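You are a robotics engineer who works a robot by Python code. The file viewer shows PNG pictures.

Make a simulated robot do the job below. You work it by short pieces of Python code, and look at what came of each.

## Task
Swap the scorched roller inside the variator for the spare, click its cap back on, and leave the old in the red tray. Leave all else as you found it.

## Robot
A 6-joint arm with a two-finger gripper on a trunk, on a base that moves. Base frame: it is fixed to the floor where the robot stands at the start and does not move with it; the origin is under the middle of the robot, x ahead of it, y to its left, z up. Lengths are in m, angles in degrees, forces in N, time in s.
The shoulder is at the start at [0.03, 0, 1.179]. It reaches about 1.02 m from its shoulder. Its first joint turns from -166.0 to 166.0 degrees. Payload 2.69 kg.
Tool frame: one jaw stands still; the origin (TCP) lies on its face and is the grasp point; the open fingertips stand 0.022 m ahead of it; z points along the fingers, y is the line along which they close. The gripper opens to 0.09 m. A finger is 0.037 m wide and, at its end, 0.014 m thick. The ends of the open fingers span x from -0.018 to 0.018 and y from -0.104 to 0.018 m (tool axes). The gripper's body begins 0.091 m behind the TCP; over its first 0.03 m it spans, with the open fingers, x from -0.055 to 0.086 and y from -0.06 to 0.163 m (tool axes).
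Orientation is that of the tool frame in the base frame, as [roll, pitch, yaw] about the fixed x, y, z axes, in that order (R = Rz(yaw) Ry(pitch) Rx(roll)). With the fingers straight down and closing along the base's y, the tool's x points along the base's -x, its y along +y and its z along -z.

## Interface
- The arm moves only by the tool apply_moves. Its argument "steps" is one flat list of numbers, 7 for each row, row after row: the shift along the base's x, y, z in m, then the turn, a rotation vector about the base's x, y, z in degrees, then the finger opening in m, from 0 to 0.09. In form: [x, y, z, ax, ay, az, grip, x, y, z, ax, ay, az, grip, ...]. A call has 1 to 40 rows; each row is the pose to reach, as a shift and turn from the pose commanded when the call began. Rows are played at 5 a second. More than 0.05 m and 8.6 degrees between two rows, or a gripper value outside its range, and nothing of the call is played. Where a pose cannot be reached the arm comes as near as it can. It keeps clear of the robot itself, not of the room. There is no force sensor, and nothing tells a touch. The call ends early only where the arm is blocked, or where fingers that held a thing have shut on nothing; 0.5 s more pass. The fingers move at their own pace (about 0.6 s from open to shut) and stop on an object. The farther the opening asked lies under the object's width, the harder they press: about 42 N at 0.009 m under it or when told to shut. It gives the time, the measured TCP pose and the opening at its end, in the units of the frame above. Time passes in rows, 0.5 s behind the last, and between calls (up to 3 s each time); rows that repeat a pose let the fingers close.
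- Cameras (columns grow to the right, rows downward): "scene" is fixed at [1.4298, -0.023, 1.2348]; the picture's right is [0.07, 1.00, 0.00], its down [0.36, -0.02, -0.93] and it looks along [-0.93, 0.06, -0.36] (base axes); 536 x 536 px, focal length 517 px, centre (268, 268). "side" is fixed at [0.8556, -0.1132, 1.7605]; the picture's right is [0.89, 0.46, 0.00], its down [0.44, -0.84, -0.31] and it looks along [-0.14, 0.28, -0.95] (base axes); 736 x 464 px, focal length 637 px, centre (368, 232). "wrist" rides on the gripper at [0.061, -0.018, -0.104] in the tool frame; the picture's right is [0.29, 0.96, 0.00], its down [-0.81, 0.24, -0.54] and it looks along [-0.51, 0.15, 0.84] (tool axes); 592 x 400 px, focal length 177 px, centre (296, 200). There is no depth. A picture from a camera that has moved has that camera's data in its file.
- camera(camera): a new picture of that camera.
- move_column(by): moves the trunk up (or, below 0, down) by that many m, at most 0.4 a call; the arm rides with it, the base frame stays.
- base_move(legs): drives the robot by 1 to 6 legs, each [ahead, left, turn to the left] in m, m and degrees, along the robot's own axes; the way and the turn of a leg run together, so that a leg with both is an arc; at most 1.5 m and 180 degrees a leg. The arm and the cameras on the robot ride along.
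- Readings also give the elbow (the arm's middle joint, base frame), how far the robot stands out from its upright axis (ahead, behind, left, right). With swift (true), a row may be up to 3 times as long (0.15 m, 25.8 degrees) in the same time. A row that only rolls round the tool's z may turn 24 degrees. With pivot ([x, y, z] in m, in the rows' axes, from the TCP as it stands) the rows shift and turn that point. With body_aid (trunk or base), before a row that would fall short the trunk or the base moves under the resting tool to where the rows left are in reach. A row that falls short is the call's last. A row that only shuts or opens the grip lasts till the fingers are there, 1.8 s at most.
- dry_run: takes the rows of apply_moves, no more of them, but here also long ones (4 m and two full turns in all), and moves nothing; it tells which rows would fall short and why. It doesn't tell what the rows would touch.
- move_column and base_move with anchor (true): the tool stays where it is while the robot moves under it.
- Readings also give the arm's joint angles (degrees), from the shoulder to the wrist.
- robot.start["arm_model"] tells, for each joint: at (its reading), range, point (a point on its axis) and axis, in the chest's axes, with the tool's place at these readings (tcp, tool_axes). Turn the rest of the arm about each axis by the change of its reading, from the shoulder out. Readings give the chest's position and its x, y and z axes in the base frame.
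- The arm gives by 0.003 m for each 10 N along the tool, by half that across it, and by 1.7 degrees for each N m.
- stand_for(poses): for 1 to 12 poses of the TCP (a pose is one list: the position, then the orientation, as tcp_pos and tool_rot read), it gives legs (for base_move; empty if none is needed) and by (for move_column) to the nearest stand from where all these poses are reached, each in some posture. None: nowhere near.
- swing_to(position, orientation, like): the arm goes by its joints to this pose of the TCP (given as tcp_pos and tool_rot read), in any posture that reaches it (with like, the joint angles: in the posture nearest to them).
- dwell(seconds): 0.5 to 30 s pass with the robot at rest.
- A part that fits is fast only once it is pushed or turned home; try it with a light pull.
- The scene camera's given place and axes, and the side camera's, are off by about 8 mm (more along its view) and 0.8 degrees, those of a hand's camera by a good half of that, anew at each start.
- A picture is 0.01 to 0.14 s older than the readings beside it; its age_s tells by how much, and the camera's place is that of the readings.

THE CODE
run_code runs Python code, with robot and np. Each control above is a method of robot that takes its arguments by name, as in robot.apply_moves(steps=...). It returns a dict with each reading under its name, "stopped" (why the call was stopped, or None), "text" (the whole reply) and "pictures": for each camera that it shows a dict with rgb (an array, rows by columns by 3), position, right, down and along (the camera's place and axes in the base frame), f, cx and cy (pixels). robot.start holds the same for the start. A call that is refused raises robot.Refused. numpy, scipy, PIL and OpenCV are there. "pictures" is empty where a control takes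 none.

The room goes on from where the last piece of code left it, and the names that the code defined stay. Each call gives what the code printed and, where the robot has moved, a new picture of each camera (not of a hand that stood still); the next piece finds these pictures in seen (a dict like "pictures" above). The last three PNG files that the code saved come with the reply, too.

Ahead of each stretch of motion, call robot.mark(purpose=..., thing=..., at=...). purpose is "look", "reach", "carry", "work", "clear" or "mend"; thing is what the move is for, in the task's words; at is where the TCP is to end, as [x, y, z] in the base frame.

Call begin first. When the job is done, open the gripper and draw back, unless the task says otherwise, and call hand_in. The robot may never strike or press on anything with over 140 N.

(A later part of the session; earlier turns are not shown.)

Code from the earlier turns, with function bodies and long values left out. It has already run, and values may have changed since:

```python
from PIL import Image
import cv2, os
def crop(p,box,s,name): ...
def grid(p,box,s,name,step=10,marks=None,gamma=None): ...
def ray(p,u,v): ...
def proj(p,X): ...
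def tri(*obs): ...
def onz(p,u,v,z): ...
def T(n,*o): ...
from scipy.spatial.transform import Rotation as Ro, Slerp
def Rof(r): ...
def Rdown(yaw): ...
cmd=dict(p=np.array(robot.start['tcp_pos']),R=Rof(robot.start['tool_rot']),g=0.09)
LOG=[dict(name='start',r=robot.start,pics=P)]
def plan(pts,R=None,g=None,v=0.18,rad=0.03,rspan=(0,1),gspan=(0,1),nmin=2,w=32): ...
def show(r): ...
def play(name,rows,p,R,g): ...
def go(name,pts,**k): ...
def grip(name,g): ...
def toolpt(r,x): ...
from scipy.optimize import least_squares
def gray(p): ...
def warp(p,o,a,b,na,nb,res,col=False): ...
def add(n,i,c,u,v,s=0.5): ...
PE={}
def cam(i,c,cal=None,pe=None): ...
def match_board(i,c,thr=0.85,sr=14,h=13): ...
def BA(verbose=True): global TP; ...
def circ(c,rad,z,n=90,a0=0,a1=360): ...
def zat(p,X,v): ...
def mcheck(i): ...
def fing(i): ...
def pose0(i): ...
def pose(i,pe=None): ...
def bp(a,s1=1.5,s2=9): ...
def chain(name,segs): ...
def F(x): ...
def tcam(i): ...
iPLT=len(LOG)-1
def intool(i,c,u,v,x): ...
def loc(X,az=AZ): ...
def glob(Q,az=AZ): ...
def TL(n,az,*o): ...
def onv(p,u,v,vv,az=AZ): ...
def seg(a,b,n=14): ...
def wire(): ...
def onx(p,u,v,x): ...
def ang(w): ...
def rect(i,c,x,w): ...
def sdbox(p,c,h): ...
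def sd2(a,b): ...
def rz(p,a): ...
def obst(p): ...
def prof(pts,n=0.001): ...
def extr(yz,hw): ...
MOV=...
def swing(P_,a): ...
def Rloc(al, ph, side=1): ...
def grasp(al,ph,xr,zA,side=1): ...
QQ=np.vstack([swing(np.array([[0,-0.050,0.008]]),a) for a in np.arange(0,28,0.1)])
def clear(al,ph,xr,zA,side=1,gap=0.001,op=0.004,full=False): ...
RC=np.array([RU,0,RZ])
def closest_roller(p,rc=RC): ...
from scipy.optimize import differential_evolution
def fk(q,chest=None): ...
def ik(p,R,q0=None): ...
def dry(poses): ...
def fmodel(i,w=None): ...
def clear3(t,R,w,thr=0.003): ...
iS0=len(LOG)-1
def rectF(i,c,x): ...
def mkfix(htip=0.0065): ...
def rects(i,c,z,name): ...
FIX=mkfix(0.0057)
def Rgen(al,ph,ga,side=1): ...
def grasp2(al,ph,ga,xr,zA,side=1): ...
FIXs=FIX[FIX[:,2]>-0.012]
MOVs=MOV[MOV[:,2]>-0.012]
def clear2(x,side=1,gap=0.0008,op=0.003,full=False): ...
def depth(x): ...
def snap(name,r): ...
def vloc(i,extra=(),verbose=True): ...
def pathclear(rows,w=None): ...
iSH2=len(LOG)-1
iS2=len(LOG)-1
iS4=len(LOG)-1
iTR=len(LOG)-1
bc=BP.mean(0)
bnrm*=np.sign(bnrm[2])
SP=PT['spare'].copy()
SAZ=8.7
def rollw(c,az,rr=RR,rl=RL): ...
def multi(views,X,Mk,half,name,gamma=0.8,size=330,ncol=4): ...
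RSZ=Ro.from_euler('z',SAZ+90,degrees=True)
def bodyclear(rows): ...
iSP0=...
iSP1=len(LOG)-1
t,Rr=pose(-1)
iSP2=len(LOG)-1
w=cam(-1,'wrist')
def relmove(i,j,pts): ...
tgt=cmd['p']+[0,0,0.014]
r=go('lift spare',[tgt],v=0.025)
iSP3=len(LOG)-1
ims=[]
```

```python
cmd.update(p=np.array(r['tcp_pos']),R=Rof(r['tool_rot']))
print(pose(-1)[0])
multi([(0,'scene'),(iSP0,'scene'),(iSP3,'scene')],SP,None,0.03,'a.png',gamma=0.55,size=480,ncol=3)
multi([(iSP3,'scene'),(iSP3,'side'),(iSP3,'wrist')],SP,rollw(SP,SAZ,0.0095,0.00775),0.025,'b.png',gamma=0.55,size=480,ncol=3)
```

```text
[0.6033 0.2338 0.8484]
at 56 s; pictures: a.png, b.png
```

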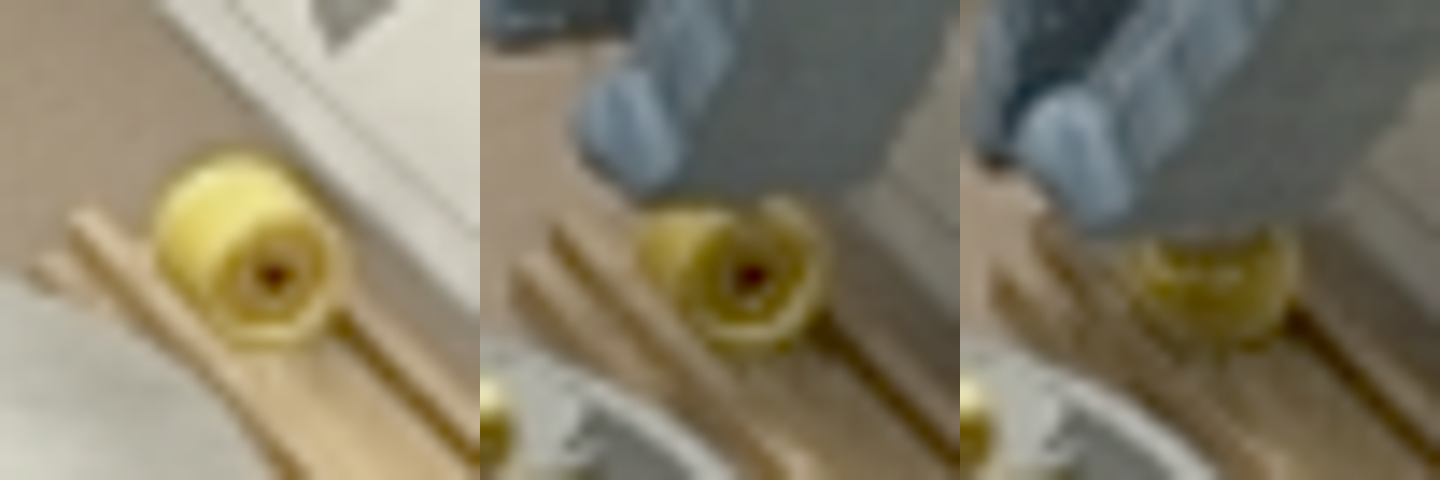

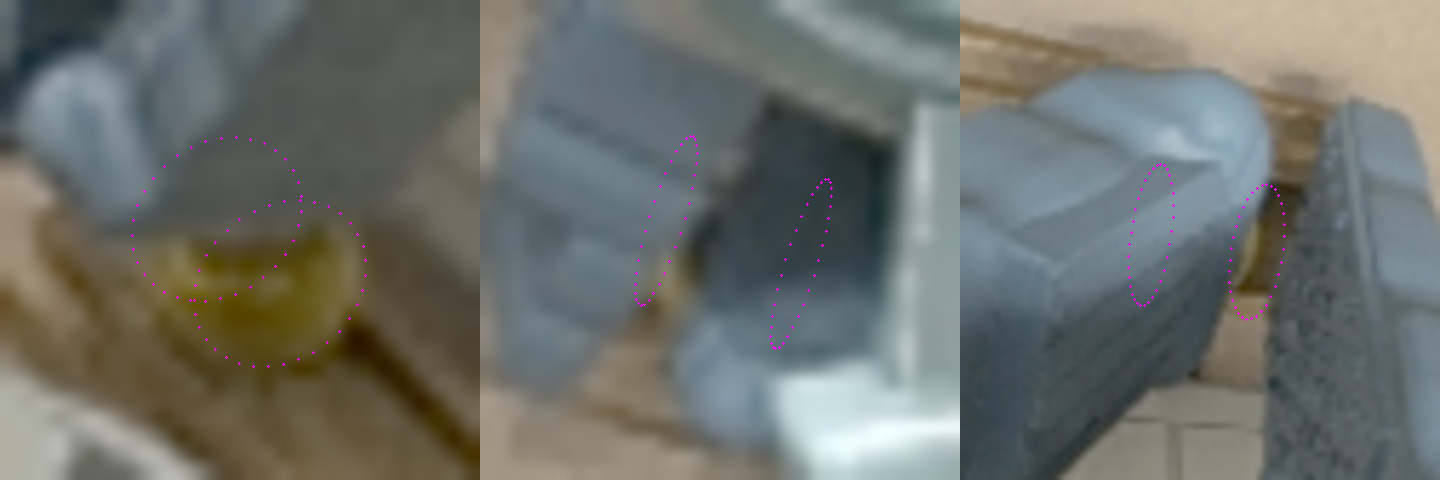

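```python
tgt=cmd['p']+[-0.003,0,0.026]
robot.mark(purpose='mend',thing='spare roller',at=F(tgt))
r=go('see spare',[tgt],g=0.030,gspan=(0.25,1),v=0.045);iSP4=len(LOG)-1;b=vloc(-1)
multi([(-1,'scene'),(-1,'side'),(-1,'wrist')],SP,None,0.025,'b.png',gamma=0.6,size=480,ncol=3)
```

```text
stopped None | tcp [0.5977, 0.2337, 0.8751] rot [162.9, 0.3, -79.0] w 0.0296 | cmd [0.5998 0.2335 0.8745] err mm [-2.1  0.2  0.6] rot err [-0.1  -0.02  0.  ] | q [-25.6, 50.7, 0.0, 98.4, 6.2, 47.4, -80.2]
see spare n 3 medres 0.28 vis-read [ 0.4 -1.1  0.8] [-0.01  0.07 -0.05] vis-cmd [-1.2 -0.3  0.6] [-0.12  0.04 -0.06]
at 57 s; pictures: scene, wrist, side, b.png
```

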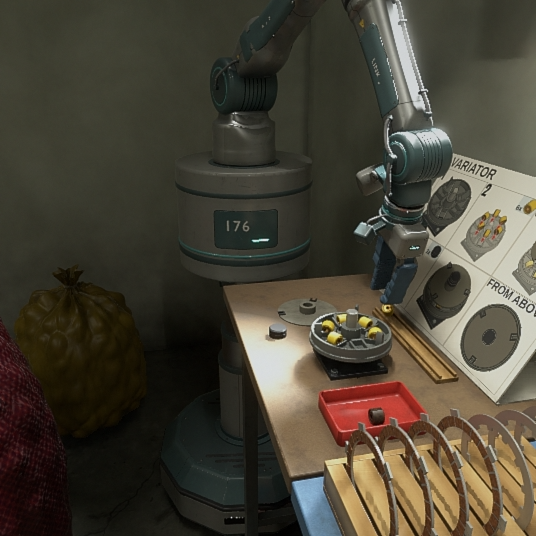

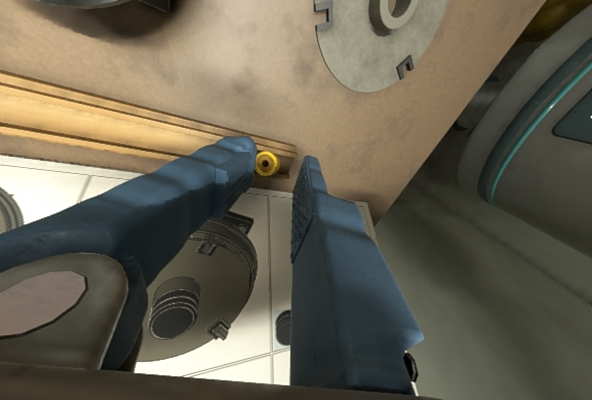

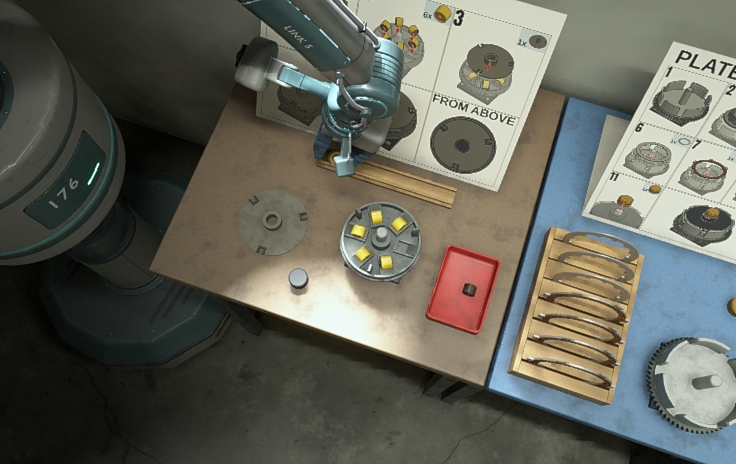

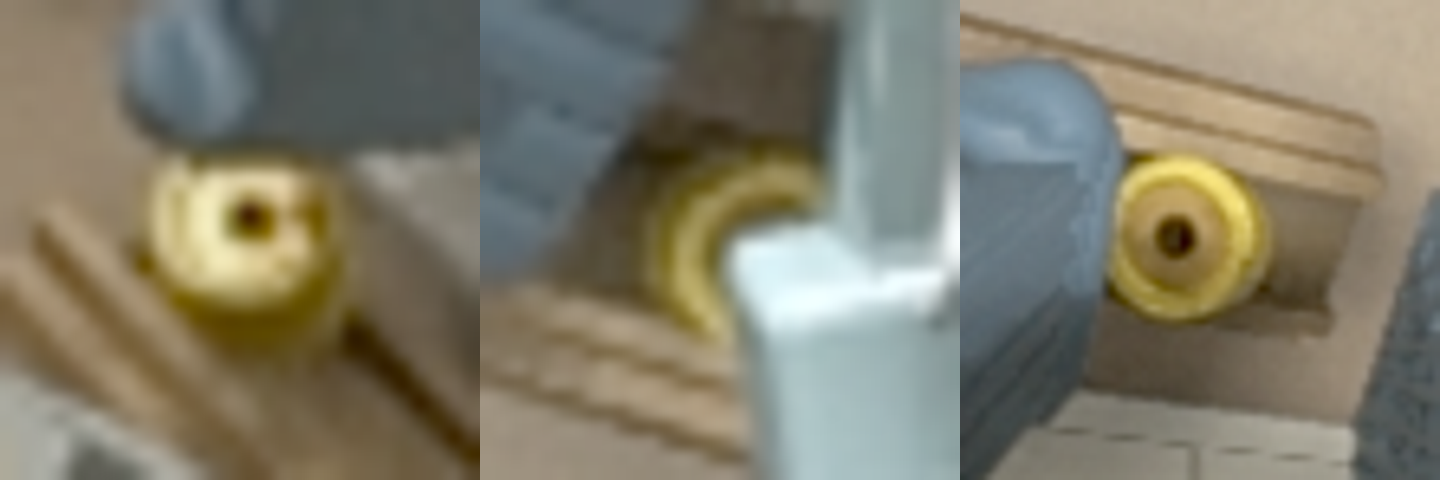

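```python
snap('still',r);PE[len(LOG)-1]=PE[iSP4].copy();iSP5=len(LOG)-1
print(LOG[iSP4]['pics']['wrist']['position'],LOG[iSP5]['pics']['wrist']['position'])
grid(cam(-1,'scene'),(370,295,405,325),30,'a.png',step=5,gamma=0.7)
grid(cam(-1,'wrist'),(245,135,305,195),17,'b.png',step=5,gamma=0.7)
grid(cam(iPLT,'wrist'),(370,220,440,290),14,'c.png',step=5,gamma=0.7)
```

```text
stopped None | tcp [0.5977, 0.2337, 0.8751] rot [162.9, 0.3, -79.0] w 0.0296 | cmd [0.5998 0.2335 0.8745] err mm [-2.1  0.2  0.6] rot err [-0.1  -0.02  0.  ] | q [-25.6, 50.7, 0.0, 98.4, 6.2, 47.4, -80.2]
[0.6574 0.1836 0.9674] [0.6574 0.1836 0.9674]
at 57 s; pictures: a.png, b.png, c.png
```

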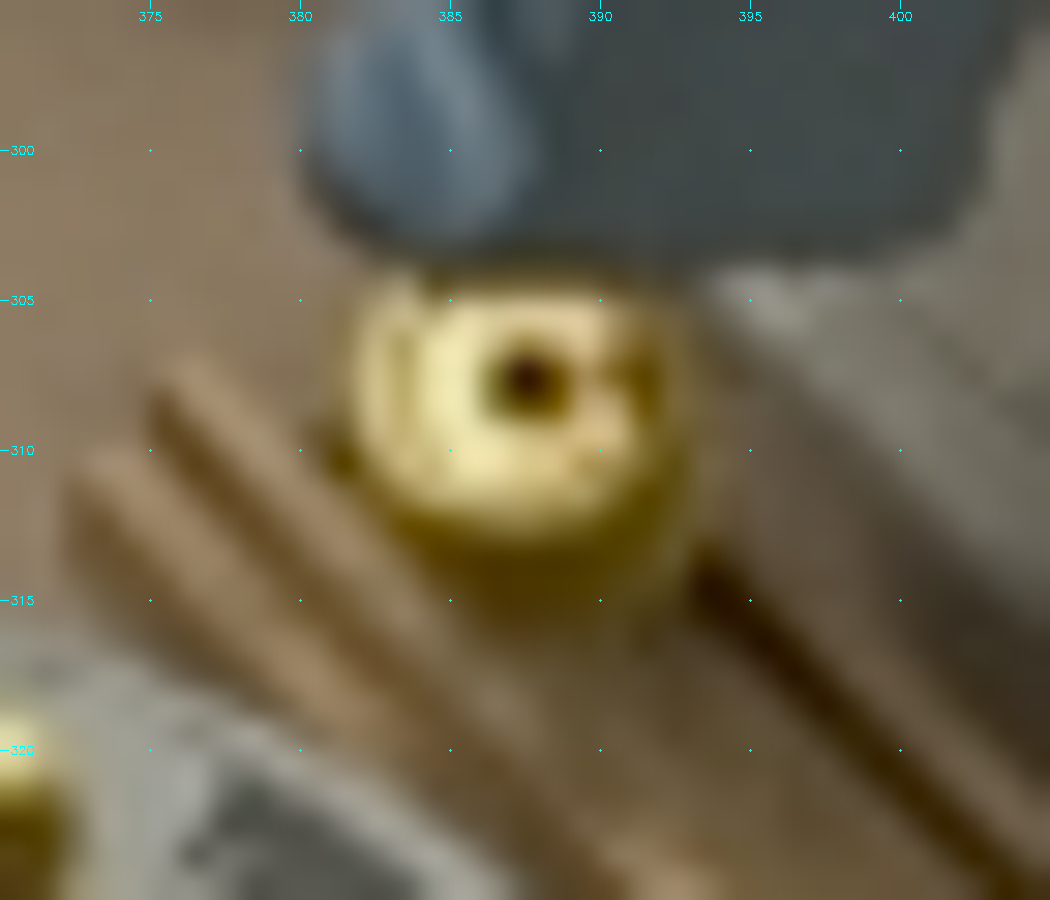

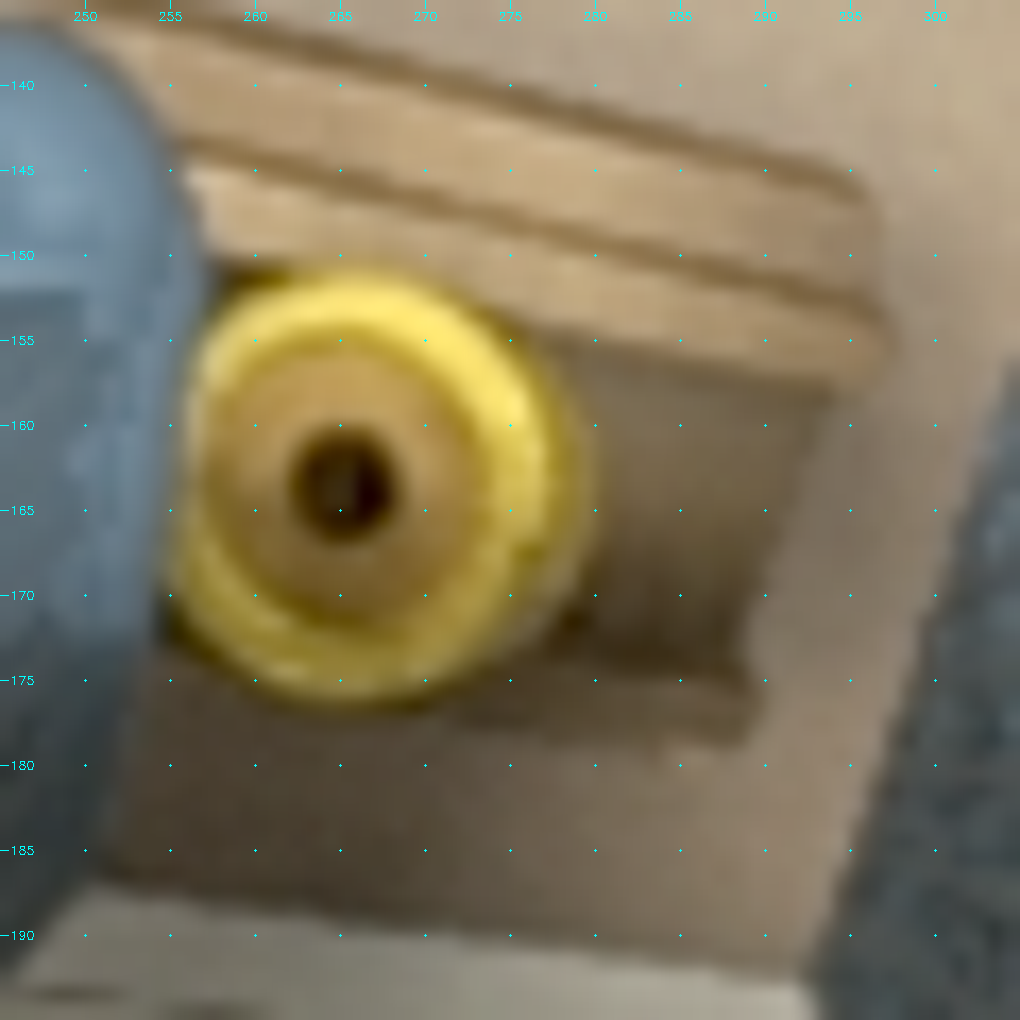

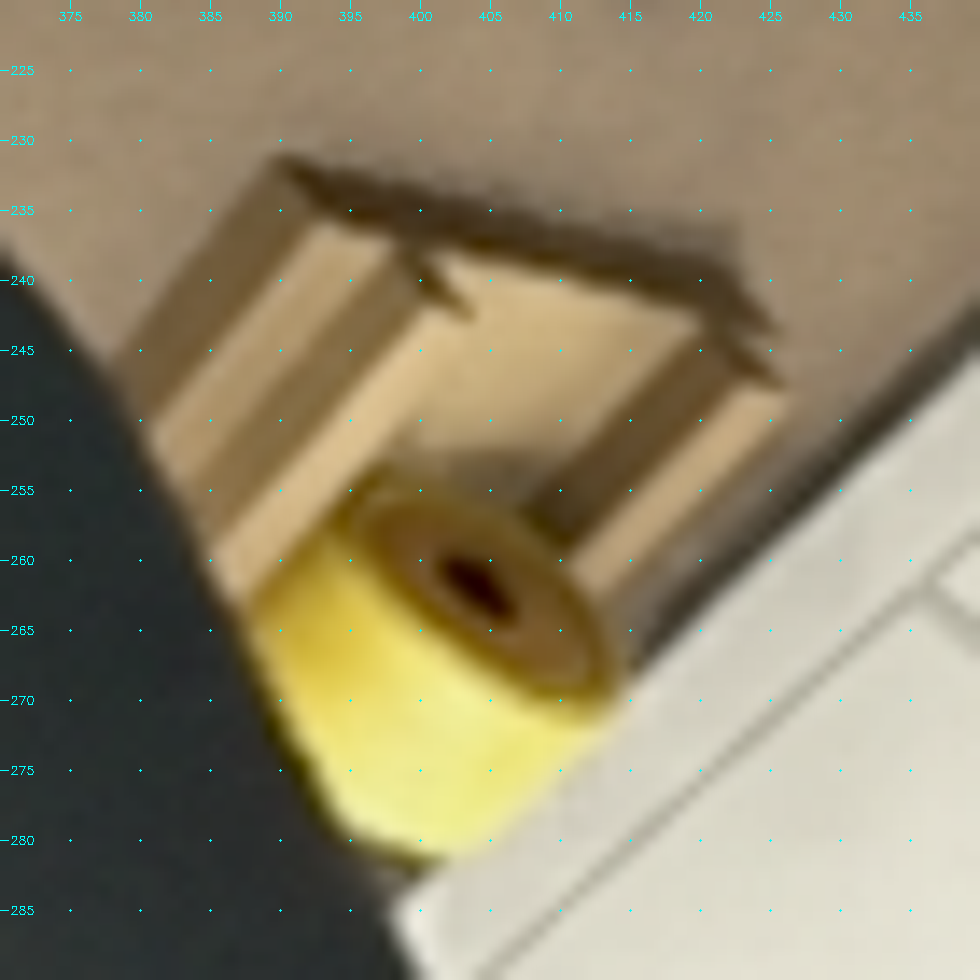

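```python
RR_=Ro.from_euler('z',SAZ,degrees=True)
def rl(X): return RR_.inv().apply(np.asarray(X)-SP*[1,1,0])
s,w,d=cam(iSP5,'scene'),cam(iSP5,'wrist'),cam(iSP5,'side');w10=cam(iPLT,'wrist');wS=cam(iSH2,'wrist')
for n,a,b_ in (('near strip top inner',(297,158.5),(404,243)),('near strip top outer',(297.3,154),(400.5,241.5)),('far strip top inner',(289.5,175.7),(423,246.7)),('far strip top outer',(289,179),(426.5,247.7)),('board near top',(296.5,147),(392.5,235.5))):
    X,e=tri((w,*a),(w10,*b_));print(n,rl(X),np.round(e,4))
def onend(u,v,a):
    o,dd=ray(w10,u,v);o=rl(o);dd=RR_.inv().apply(dd);return o+dd*(a-o[0])/dd[0]
for uv in((389.5,231),(392.5,235.5),(398,237.3),(400.5,241.5),(404,243),(401,238),(420,242.5),(423,246.7),(426.5,247.7)):print(uv,onend(*uv,-0.0245))
X,e=tri((s,387.6,307.6),(w,265.2,163.4));print('hole',rl(X),e)
def cylw(c,ax,rr=0.0095,hl=0.0075,n=40):
    ax=ax/np.linalg.norm(ax);a=np.cross(ax,[0.1,1,0]);a/=np.linalg.norm(a);b=np.cross(ax,a);t=np.linspace(0,2*np.pi,n)[:,None]
    return np.vstack([c+sg*hl*ax+rr*(a*np.cos(t)+b*np.sin(t)) for sg in(-1,1)])
def fitcyl(obs,c0,ax0,extra=None,rr=0.0096,hl=0.0072):
    def f(x):
        c=x[:3];ax=x[3:6]/np.linalg.norm(x[3:6]);o=[]
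        for p,pts,sg in obs:
            h=cv2.convexHull((proj(p,cylw(c,ax,rr,hl,120))-pts[0]).astype(np.float32))
            o+=[cv2.pointPolygonTest(h,(float(u-pts[0][0]),float(v-pts[0][1])),True)/sg for u,v in pts]
        if extra:o+=list(extra(c,ax))
        return np.r_[o,(np.linalg.norm(x[3:6])-1)*10]
    s=least_squares(f,np.r_[c0,ax0],diff_step=None,jac=lambda x:np.array([(f(x+np.eye(6)[k]*h)-f(x-np.eye(6)[k]*h))/(2*h) for k,h in enumerate([5e-5]*3+[5e-3]*3)]).T,x_scale=[1e-3]*3+[0.1]*3)
    return s.x[:3],s.x[3:]/np.linalg.norm(s.x[3:]),np.round(s.fun,1)
ob=[(s,np.array([(381.4,308),(383,312.8),(387.5,316.4),(391,315),(393.3,311),(393.3,307)]),0.5),(w,np.array([(266,151),(273,153),(278,157.5),(280.2,163.5),(278.3,170),(272,175),(265,176.3),(259,174.7),(255,170),(257,154.5),(260.5,152)]),0.4)]
c2,ax2,rs=fitcyl(ob,SP,[0.6,0,0.8],extra=lambda c,ax:np.r_[(proj(s,c+ax*0.007)-[387.6,307.6])/0.3,(proj(w,c+ax*0.007)-[265.2,163.4])/0.3])
print(rl(c2),RR_.inv().apply(ax2),rs)
multi([(iSP5,'scene'),(iSP5,'side'),(iSP5,'wrist')],SP,cylw(c2,ax2),0.025,'b.png',gamma=0.6,size=480,ncol=3)
```

```text
near strip top inner [-0.0249 -0.0093  0.8142] [0.0004 0.0004]
near strip top outer [-0.0246 -0.0127  0.8129] [0.0002 0.0002]
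far strip top inner [-0.0246  0.0109  0.8126] [0.0002 0.0002]
far strip top outer [-0.0249  0.0142  0.8132] [0. 0.]
board near top [-0.0242 -0.017   0.8064] [0.0001 0.0001]
(389.5, 231) [-0.0245 -0.0173  0.8009]
(392.5, 235.5) [-0.0245 -0.0172  0.8068]
(398, 237.3) [-0.0245 -0.0118  0.8075]
(400.5, 241.5) [-0.0245 -0.0123  0.8127]
(404, 243) [-0.0245 -0.0093  0.8137]
(401, 238) [-0.0245 -0.0087  0.8074]
(420, 242.5) [-0.0245  0.0119  0.8072]
(423, 246.7) [-0.0245  0.0114  0.8124]
(426.5, 247.7) [-0.0245  0.015   0.8126]
hole [ 0.0062 -0.0033  0.8267] [3.215480633811558e-05, 3.215480633818903e-05]
[ 0.0031 -0.0014  0.8221] [ 0.5221 -0.2995  0.7986] [-1.4  0.8 -1.3 -0.3 -0.4 -0.1 -1.8 -1.5 -0.  -0.3  0.2 -1.3 -2.3 -2.5
 -1.1 -0.2 -0.8  0.3 -1.2 -1.6  0.8 -0. ]
at 57 s; pictures: b.png
```

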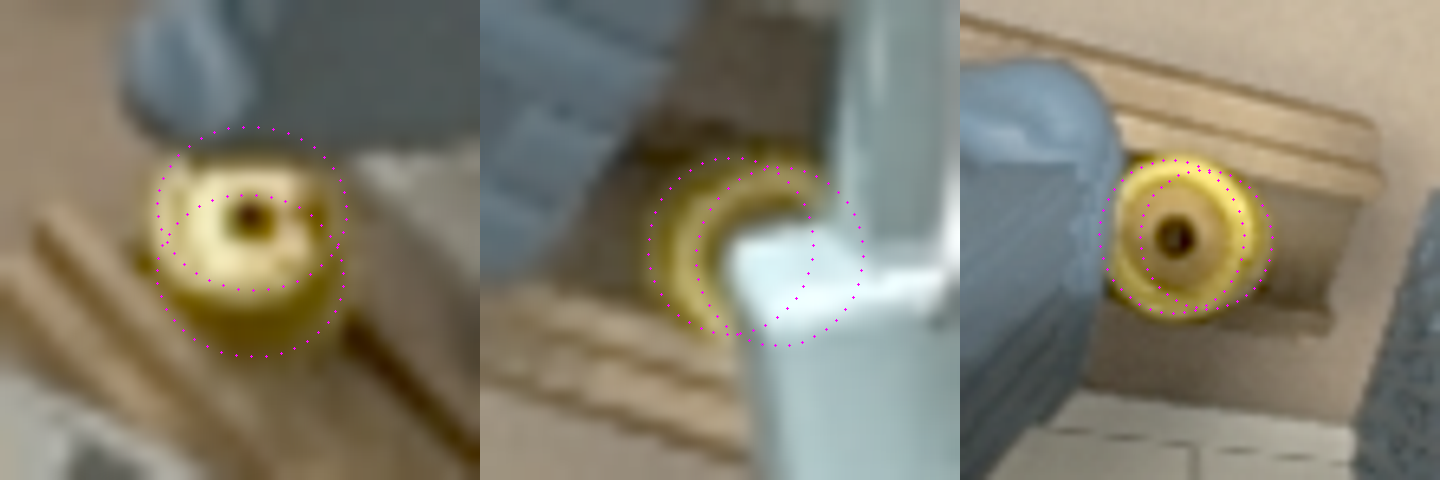

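```python
print(LOG[iSP4]['r']['clock'])
r=robot.dwell(seconds=1.0);print(r['clock']);snap('dwell',r);iSP6=len(LOG)-1;vloc(-1)
multi([(iSP3,'scene'),(iSP4,'scene'),(iSP5,'scene'),(iSP6,'scene'),(iSP3,'wrist'),(iSP4,'wrist'),(iSP5,'wrist'),(iSP6,'wrist')],SP,None,0.025,'b.png',gamma=0.6,size=360,ncol=4)
```

```text
57.2
58.2
stopped None | tcp [0.5977, 0.2338, 0.875] rot [162.9, 0.3, -79.1] w 0.0296 | cmd [0.5998 0.2335 0.8745] err mm [-2.1  0.3  0.5] rot err [-0.1  -0.02 -0.1 ] | q [-25.6, 50.7, 0.0, 98.4, 6.2, 47.4, -80.2]
dwell n 3 medres 0.21 vis-read [ 0.3 -1.1  0.9] [-0.    0.05 -0.04] vis-cmd [-1.2 -0.3  0.6] [-0.11  0.02 -0.11]
at 58 s; pictures: scene, wrist, side, b.png
```

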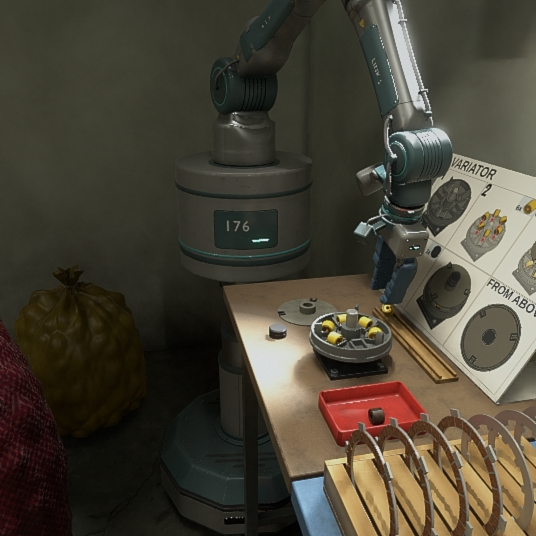

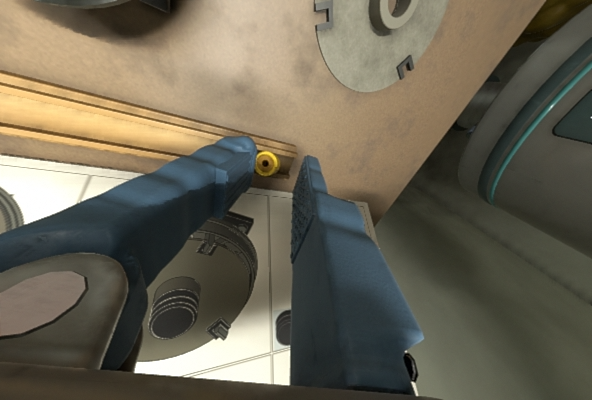

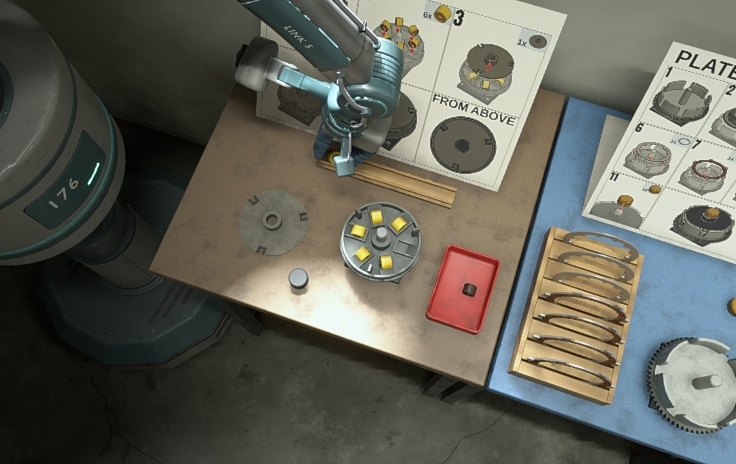

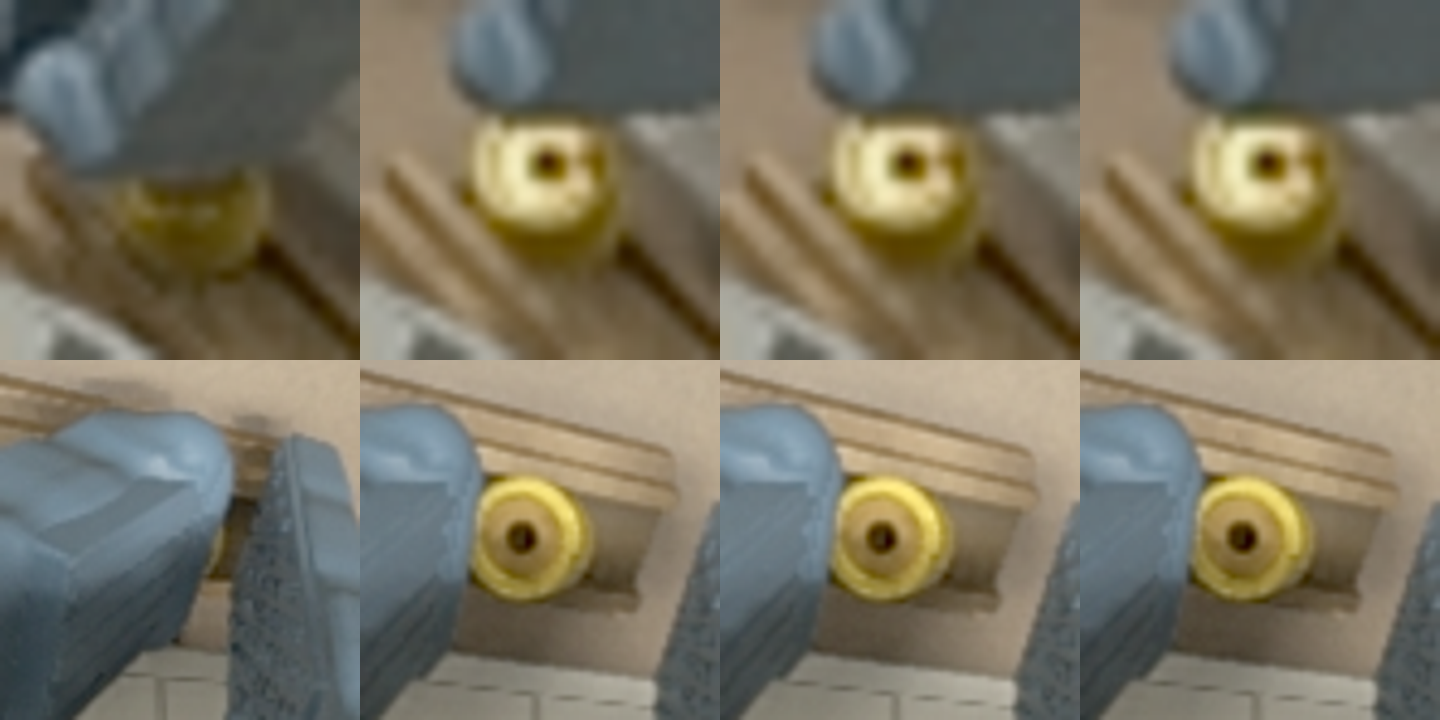

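```python
def rectT(i,c,x,yr=(-0.045,0.025),zr=(-0.02,0.035),g=0.7,Mk=None):
    t,Rr=pose(i);p=cam(i,c);res=0.00008
    y,z=np.meshgrid(np.arange(*yr,res),np.arange(*zr,res))
    X=t+Rr.apply(np.stack([np.full(y.shape,x),y,z],-1).reshape(-1,3));uv=(proj(p,X)-0.5).astype(np.float32).reshape(*y.shape,2)
    im=cv2.remap((255*(np.asarray(p['rgb'])/255.)**g).astype(np.uint8),uv[...,0],uv[...,1],cv2.INTER_CUBIC).copy()
    for a in np.arange(*yr,0.005):
        k=int(round((a-yr[0])/res))
        for b in np.arange(*zr,0.005):
            j=int(round((b-zr[0])/res));cv2.circle(im,(k,j),1,(0,255,255),-1);cv2.putText(im,'%d'%round(b*1000),(0,j+4),0,0.4,(255,255,0))
        cv2.putText(im,'%d'%round(a*1000),(k,10),0,0.4,(255,255,0))
    if Mk is not None:
        for m in Mk: cv2.circle(im,(int((m[1]-yr[0])/res),int((m[2]-zr[0])/res)),1,(255,0,255),-1)
    v=Rr.inv().apply(t-p['position']);print(i,'view dir per unit x',v/v[0]);return im
Image.fromarray(np.hstack([rectT(iTR,'scene',-0.016,Mk=swing(MOV,ang(0.0125))),rectT(iS0,'scene',-0.016,Mk=swing(MOV,ang(0.0141)))])).save('a.png')
# scorched roller in the hand, from the tray pictures
t,Rr=pose(iTR);s,w=cam(iTR,'scene'),cam(iTR,'wrist')
X,e=tri((s,378,416),(w,280,187.5));print('scorched in tool',Rr.inv().apply(X-t),e)
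t,Rr=pose(iS4);X,e=tri((cam(iS4,'scene'),361.8,322),(cam(iS4,'wrist'),280,187.5));print('scorched in tool',Rr.inv().apply(X-t),e)
# refit of the lying spare with r=10 mm
ob=[(cam(0,'scene'),np.array([(381,309),(383,304.5),(386.5,303),(390.5,304.5),(394,309),(394.4,312),(392.5,315.5),(388.5,316.7),(384.5,315)]),0.5),
    (cam(iSP1,'wrist'),np.array([(272,170.2),(281,171.3),(289.5,172.8),(293.7,181),(292,191),(287,199),(278,198.3),(268,197.3),(264.7,190)]),0.4),
    (cam(iPLT,'wrist'),np.array([(398,253.3),(406,255.5),(413,261.5),(414.8,268),(403,281.5),(396,280),(388,264)]),0.6)]
c1,ax1,rs=fitcyl(ob,SP,[1,0.15,0.01],rr=0.0098,hl=0.0072);print(rl(c1),RR_.inv().apply(ax1),rs)
```

```text
20 view dir per unit x [1.    0.301 0.845]
13 view dir per unit x [1.     0.2983 0.3343]
scorched in tool [-0.0127 -0.0099  0.0187] [0.0003484229856723631, 0.00034842298567232363]
scorched in tool [-0.013  -0.0097  0.0191] [0.0006094891360016205, 0.00060948913600172]
[0.0001 0.0007 0.8186] [ 0.9989 -0.006   0.0462] [-0.  -0.8 -0.9 -0.8  0.6  0.2 -0.5  0.  -0.7 -0.5 -1.4 -1.1 -1.   0.7
 -0.7 -0.8 -0.7 -2.1 -0.6 -2.3 -2.   1.1  0.  -1.   2.  -0. ]
at 58 s; pictures: a.png
```

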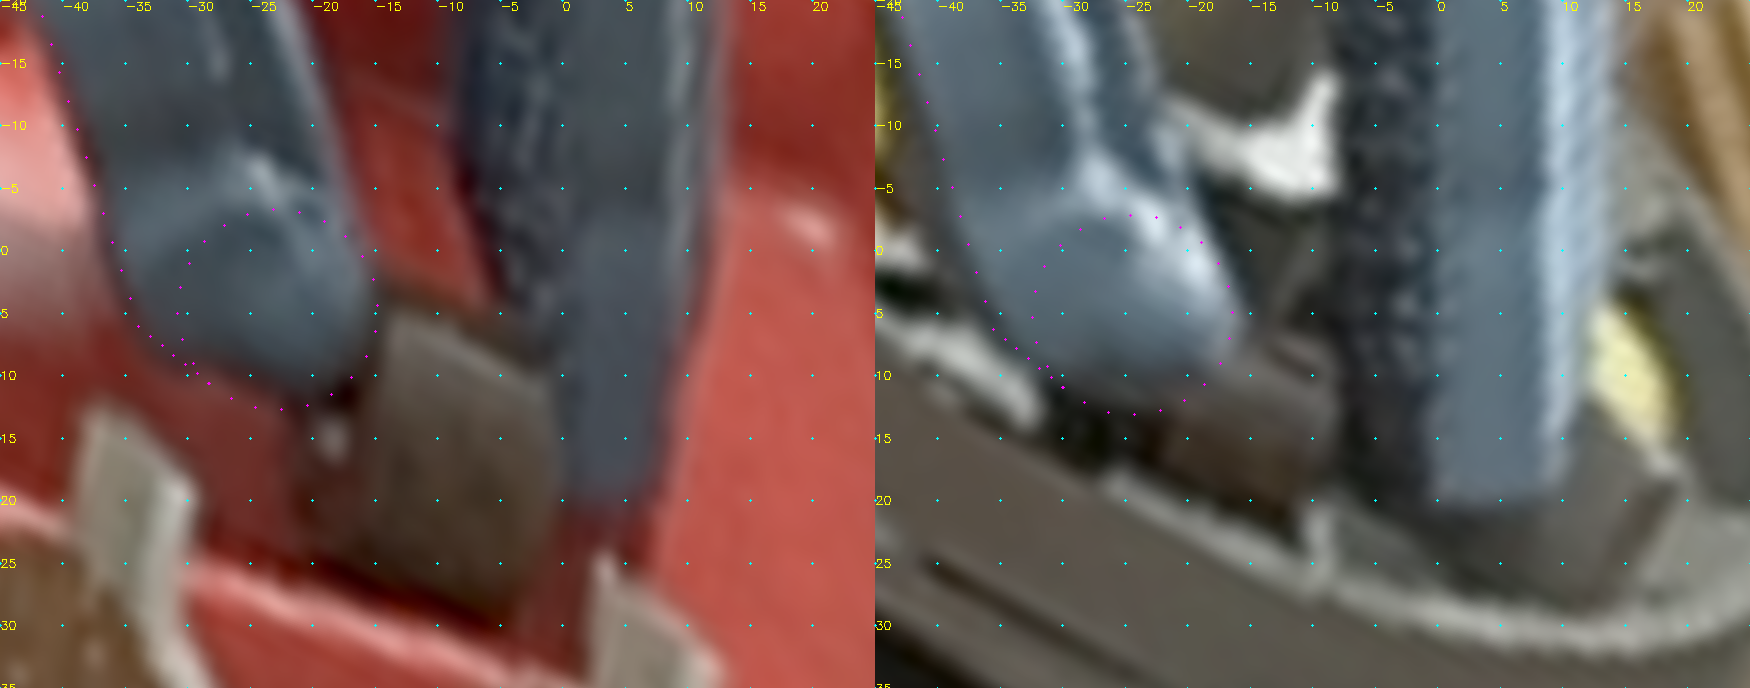

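```python
RR,RL=0.0098,0.0075
def held(al,xr,zr):
    """roller axis level with hand rolled by al; gives roller centre in tool, jaw angle, depth of the moving tip on the end face"""
    a=np.radians(al);n=np.array([np.cos(a),np.sin(a)]);up=np.array([np.sin(a),-np.cos(a)])
    yr=-(RL*n[0]+RR*up[0]);c=np.array([yr,zr])
    Q=QQ[:,1:];k=np.argmax((c-Q)@n<RL+0.008)
    return np.array([xr,yr,zr]),k*0.1,RR-(Q[k]-c)@up
print('old',held(17.5,-0.0128,0.0189),'slipped',held(17.5,-0.011,0.0207))
def place(y,full=False):
    al,ph,xr,zr,du,h=y;c,a,dl=held(al,xr,zr);R=Rloc(al,ph);t=RC+[du,0,h]-R.apply(c);Rm=R.as_matrix().T
    f=obst(t+FIXs@Rm);m=obst(np.r_[t+swing(MOVs,a)@Rm,t+swing(MOVs,a-2.5)@Rm])
    o={'F'+k:v.min() for k,v in f.items()};o.update({'M'+k:v.min() for k,v in m.items()})
    if full: return {k:round(float(v)*1000,1) for k,v in o.items() if v<0.0035},round(a,1),round(dl*1000,1)
    return min(o.values()),dl
d0=held(17.5,-0.0128,0.0189)[2]
for hm in(0.003,0.004,0.005):
  for dd in(0.0015,0.0025):
    def cost(y):
        c,dl=place(y);return -c*1000+3000*max(0,d0+dd-dl)
    s_=differential_evolution(cost,[(14,24),(-35,-15),(-0.011,-0.004),(0.0155,0.02),(-0.001,0.003),(0,hm)],maxiter=40,popsize=9,seed=1,polish=False)
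    print(hm,dd,s_.x,place(s_.x,True))
t,Rr=pose(iS2);print('at the light touch',clear3(t,Rr,0.0146))
```

```text
old (array([-0.0128, -0.0101,  0.0189]), np.float64(18.0), np.float64(-0.00046103028628599087)) slipped (array([-0.011 , -0.0101,  0.0207]), np.float64(18.400000000000002), np.float64(-0.00253143548441586))
0.003 0.0015 [ 20.4923 -34.9376  -0.0109   0.0181  -0.0008   0.0028] ({'Ffin': 1.0, 'Frib0': 3.2, 'Mrim': 2.1, 'Mnb-60': 1.0, 'Mrib0': 2.7}, np.float64(17.9), np.float64(1.1))
0.003 0.0025 [ 22.3848 -33.5001  -0.011    0.0176   0.0009   0.003 ] ({'Ffin': 0.6, 'Mrim': 1.2, 'Mnb-60': 0.7, 'Mrib0': 2.3}, np.float64(17.8), np.float64(2.1))
0.004 0.0015 [ 21.9084 -32.671   -0.0109   0.0183  -0.0008   0.004 ] ({'Ffin': 1.4, 'Mrim': 3.1, 'Mnb-60': 1.4}, np.float64(18.0), np.float64(1.1))
0.004 0.0025 [ 16.6839 -28.8208  -0.0107   0.0165   0.0004   0.0037] ({'Ffin': 0.7, 'Frib0': 2.3, 'Fnb60': 3.3, 'Mrim': 2.7, 'Mnb-60': 0.7, 'Mrib0': 3.3}, np.float64(17.5), np.float64(2.0))
0.005 0.0015 [ 20.1056 -30.5034  -0.011    0.018   -0.0009   0.005 ] ({'Ffin': 1.8, 'Mnb-60': 1.9}, np.float64(17.9), np.float64(1.1))
0.005 0.0025 [ 19.6707 -31.6131  -0.0109   0.0171  -0.0007   0.005 ] ({'Ffin': 1.4, 'Mnb-60': 1.4}, np.float64(17.6), np.float64(2.1))
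at the light touch {'Ffin': 1.1, 'Frib0': 2.3, 'Froller': 0.9, 'Mrim': 1.8, 'Mnb-60': 1.6, 'Mrib0': 2.6, 'Mroller': 2.2}
at 58 s; pictures: none, as the robot has not moved
```

```python
s,w=cam(iSP6,'scene'),cam(iSP6,'wrist')
ob=[(s,np.array([(381.4,308),(383,312.8),(387.5,316.4),(391,315),(393.3,311),(393.3,307)]),0.5),(w,np.array([(266,151),(273,153),(278,157.5),(280.2,163.5),(278.3,170),(272,175),(265,176.3),(259,174.7),(255,170),(257,154.5),(260.5,152)]),0.4)]
c2,ax2,rs=fitcyl(ob,SP,[0.6,0,0.8],rr=0.0101,extra=lambda c,ax:np.r_[(proj(s,c+ax*0.0065)-[387.6,307.6])/0.3,(proj(w,c+ax*0.0065)-[265.2,163.4])/0.3])
Wc=cylw(c2,ax2,0.01,0.0075,200);Wc=rl(np.vstack([Wc[:200]*(1-f)+Wc[200:]*f for f in np.linspace(0,1,30)]))
print(rl(c2),RR_.inv().apply(ax2),'top',Wc[Wc[:,2].argmax()],'low',Wc[Wc[:,2].argmin()],'first touch',Wc[Wc[:,2]>0.8293][:,0].min())
RS2=RSZ*Rloc(19,0);BS=np.array([-0.0012,-0.0001,0.0006])
def tipat(q): return SP*[1,1,0]+RR_.apply(q)-RS2.apply([-0.008,0,0.0212])-BS
path=[tipat(q) for q in([-0.010,0,0.840],[-0.010,0,0.8293])]
push=[tipat(q) for q in([-0.004,0,0.8293],[0.001,0.001,0.8310],[0.006,0.002,0.8317],[0.0095,0.0025,0.8316])]
robot.mark(purpose='mend',thing='spare roller',at=F(push[-1]))
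r=chain('tip spare',[dict(pts=path,R=RS2,v=0.045,rad=0.006,rspan=(0,0.6)),dict(pts=push,v=0.015,rad=0.002)]);iSP7=len(LOG)-1;b=vloc(-1)
multi([(-1,'scene'),(-1,'side'),(-1,'wrist')],SP+[0.008,0,0],None,0.028,'b.png',gamma=0.6,size=480,ncol=3)
```

```text
[ 0.0032 -0.0012  0.8218] [ 0.47   -0.3159  0.8242] top [-0.0001  0.0011  0.8337] low [ 0.0066 -0.0033  0.81  ] first touch -0.004014038107350892
stopped None | tcp [0.6196, 0.2416, 0.851] rot [161.2, 0.0, -81.3] w 0.0296 | cmd [0.621  0.2424 0.851 ] err mm [-1.4 -0.8 -0. ] rot err [ 0.03 -0.2   0.  ] | q [-25.2, 56.1, 0.0, 91.3, 6.7, 50.7, -78.7]
tip spare n 4 medres 0.22 vis-read [-0.7 -0.3  0.5] [-0.02 -0.04 -0.02] vis-cmd [-1.  -0.5  0.1] [ 0.03 -0.24 -0.  ]
at 62 s; pictures: scene, wrist, side, b.png
```

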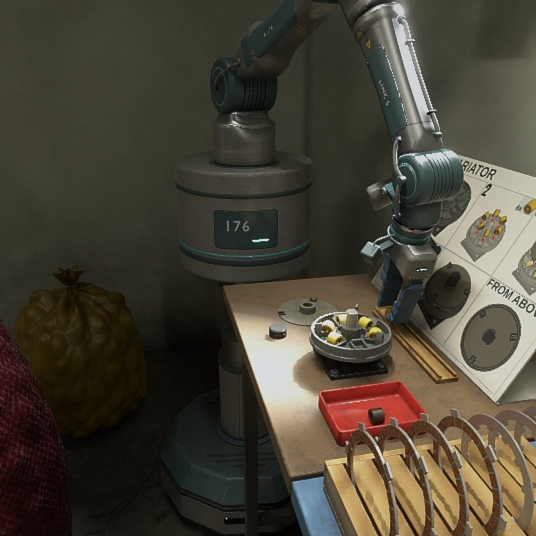

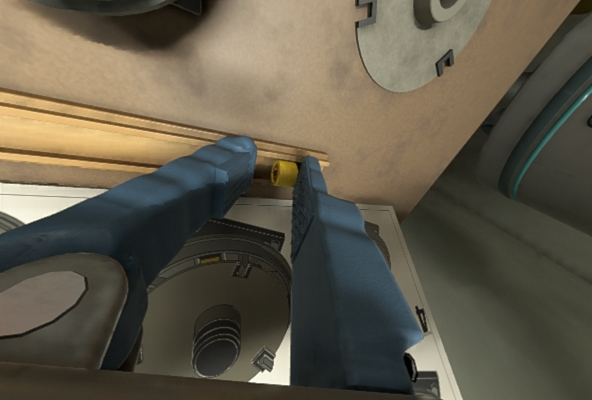

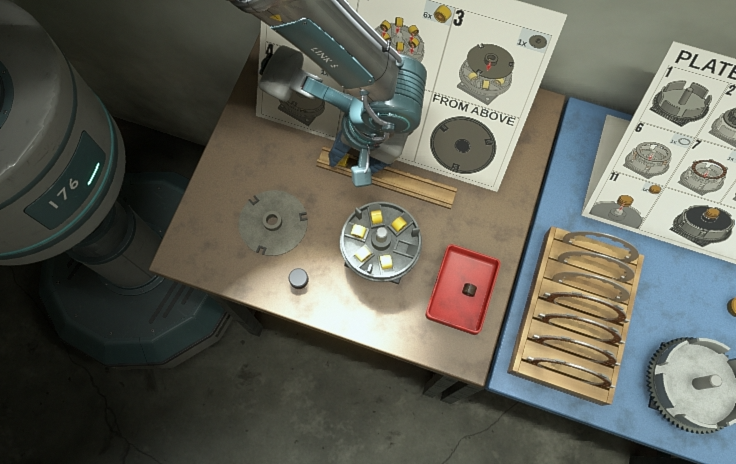

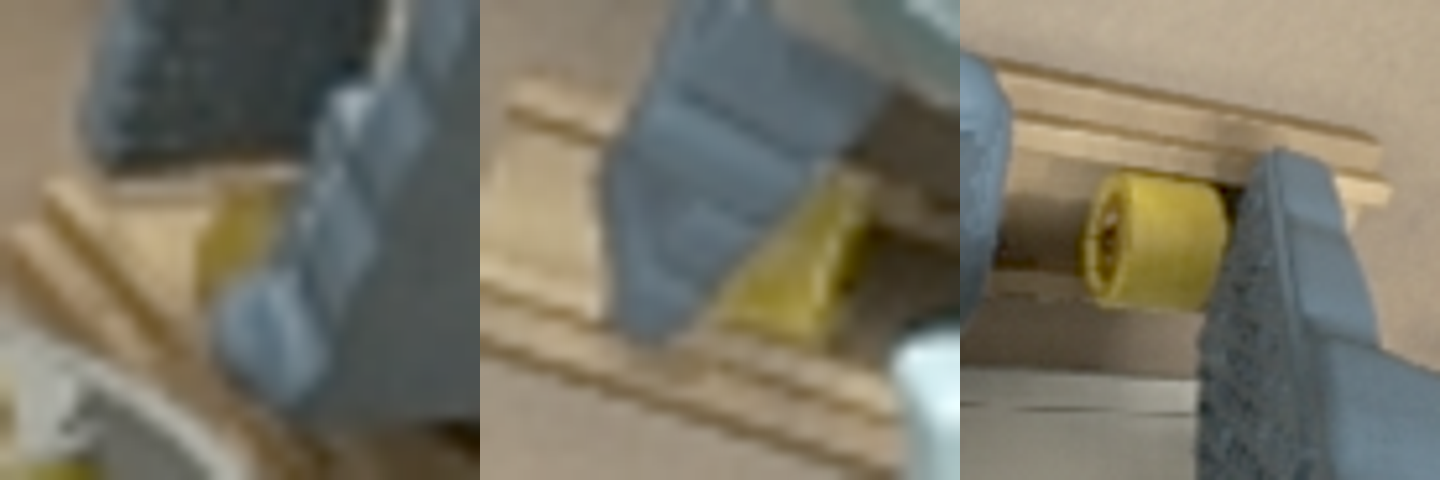

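```python
w=cam(-1,'wrist');d=cam(-1,'side');s=cam(-1,'scene')
c3=SP*[1,1,0]+RR_.apply([0.0125,0.0007,0.8186]);axr=RR_.apply([1,0,0])
grid(w,(255,145,315,205),16,'a.png',step=5,gamma=0.7,marks=proj(w,cylw(c3,axr,0.01,0.0075)))
multi([(-1,'scene'),(-1,'side')],c3,np.r_[cylw(c3,axr,0.01,0.0075),fing(-1)],0.028,'b.png',gamma=0.6,size=600,ncol=2)
```

```text
at 62 s; pictures: a.png, b.png
```

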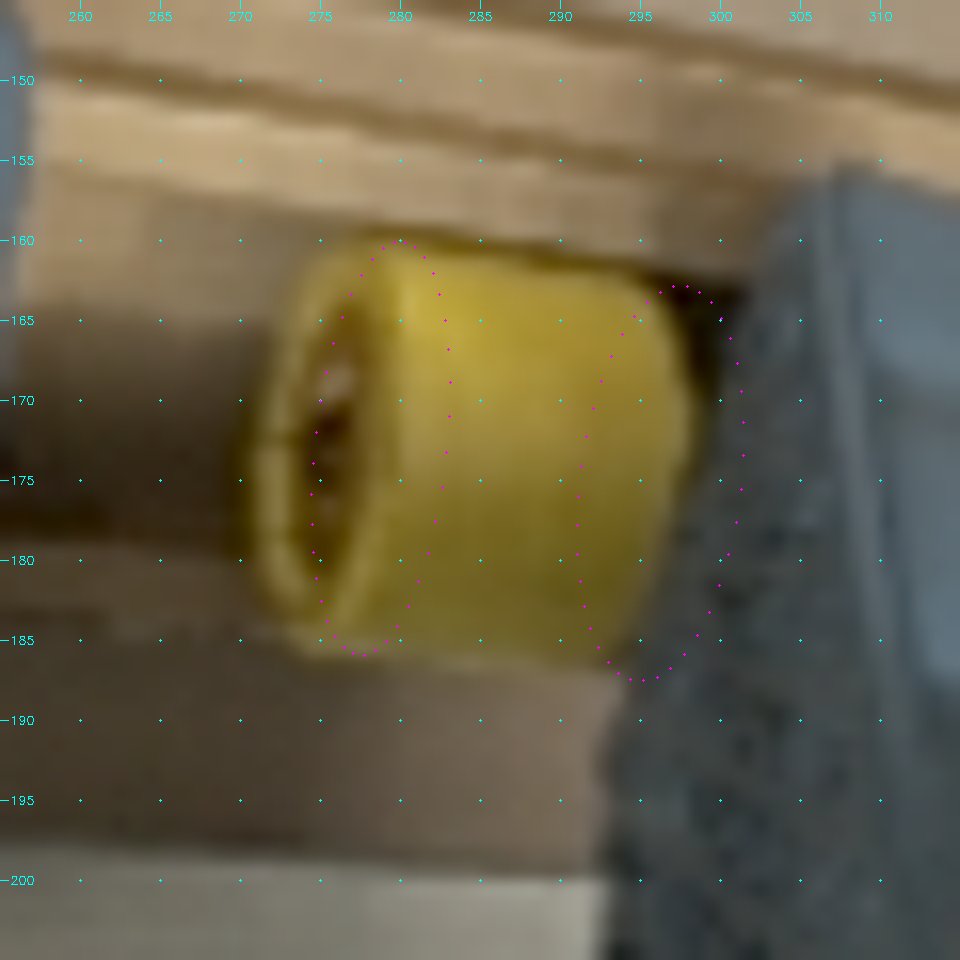

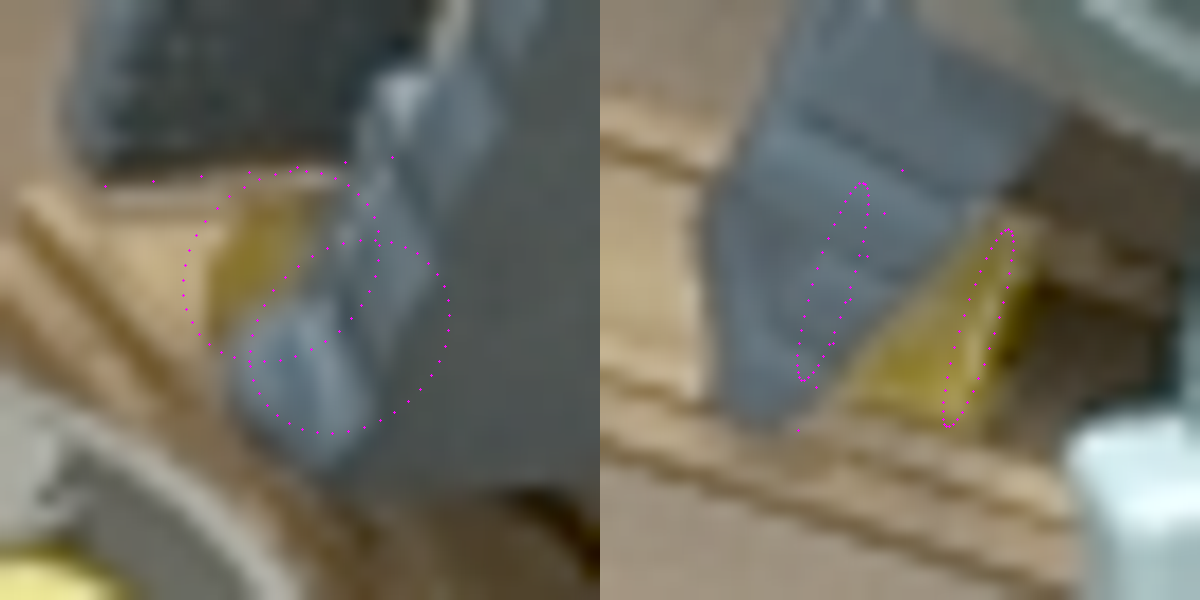

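```python
c3=SP*[1,1,0]+RR_.apply([0.0152,0.0006,0.8185]);RTS=held(19,-0.0108,0.0171)[0];BS=np.array([-0.0011,-0.0004,0.0005])
PS=c3-RS2.apply(RTS)
print('lowest',(PS+RS2.apply(FIX))[:,2].min(),(PS+RS2.apply(swing(MOV,ang(0.018))))[:,2].min())
tgt=PS+RR_.apply([-0.0012,0,0])-BS
robot.mark(purpose='reach',thing='spare roller',at=F(tgt))
r=go('at spare 2',[[tgt[0],tgt[1],cmd['p'][2]],tgt],g=0.0175,gspan=(0,0.5),v=0.025,rad=0.004);iSP8=len(LOG)-1;b=vloc(-1)
w=cam(-1,'wrist');grid(w,(255,155,315,215),16,'a.png',step=5,gamma=0.7,marks=proj(w,cylw(c3,axr,0.01,0.0075)))
multi([(-1,'scene'),(-1,'side')],c3,fmodel(-1),0.035,'b.png',gamma=0.6,size=600,ncol=2)
t,Rr=pose(-1);print(Rr.inv().apply(c3-t))
```

```text
lowest 0.8179708516798411 0.8151114782224225
stopped None | tcp [0.6146, 0.2376, 0.8383] rot [161.1, -0.1, -81.2] w 0.0176 | cmd [0.6151 0.237  0.8375] err mm [-0.5  0.6  0.8] rot err [-0.08 -0.11  0.1 ] | q [-25.0, 57.0, 0.0, 92.3, 6.7, 49.0, -79.0]
at spare 2 n 2 medres 0.17 vis-read [-0.6 -1.1  0.1] [-0.01  0.04 -0.02] vis-cmd [-0.9 -0.1  0.4] [-0.09 -0.11  0.07]
[-0.0106 -0.0111  0.0166]
at 63 s; pictures: scene, wrist, side, a.png, b.png
```

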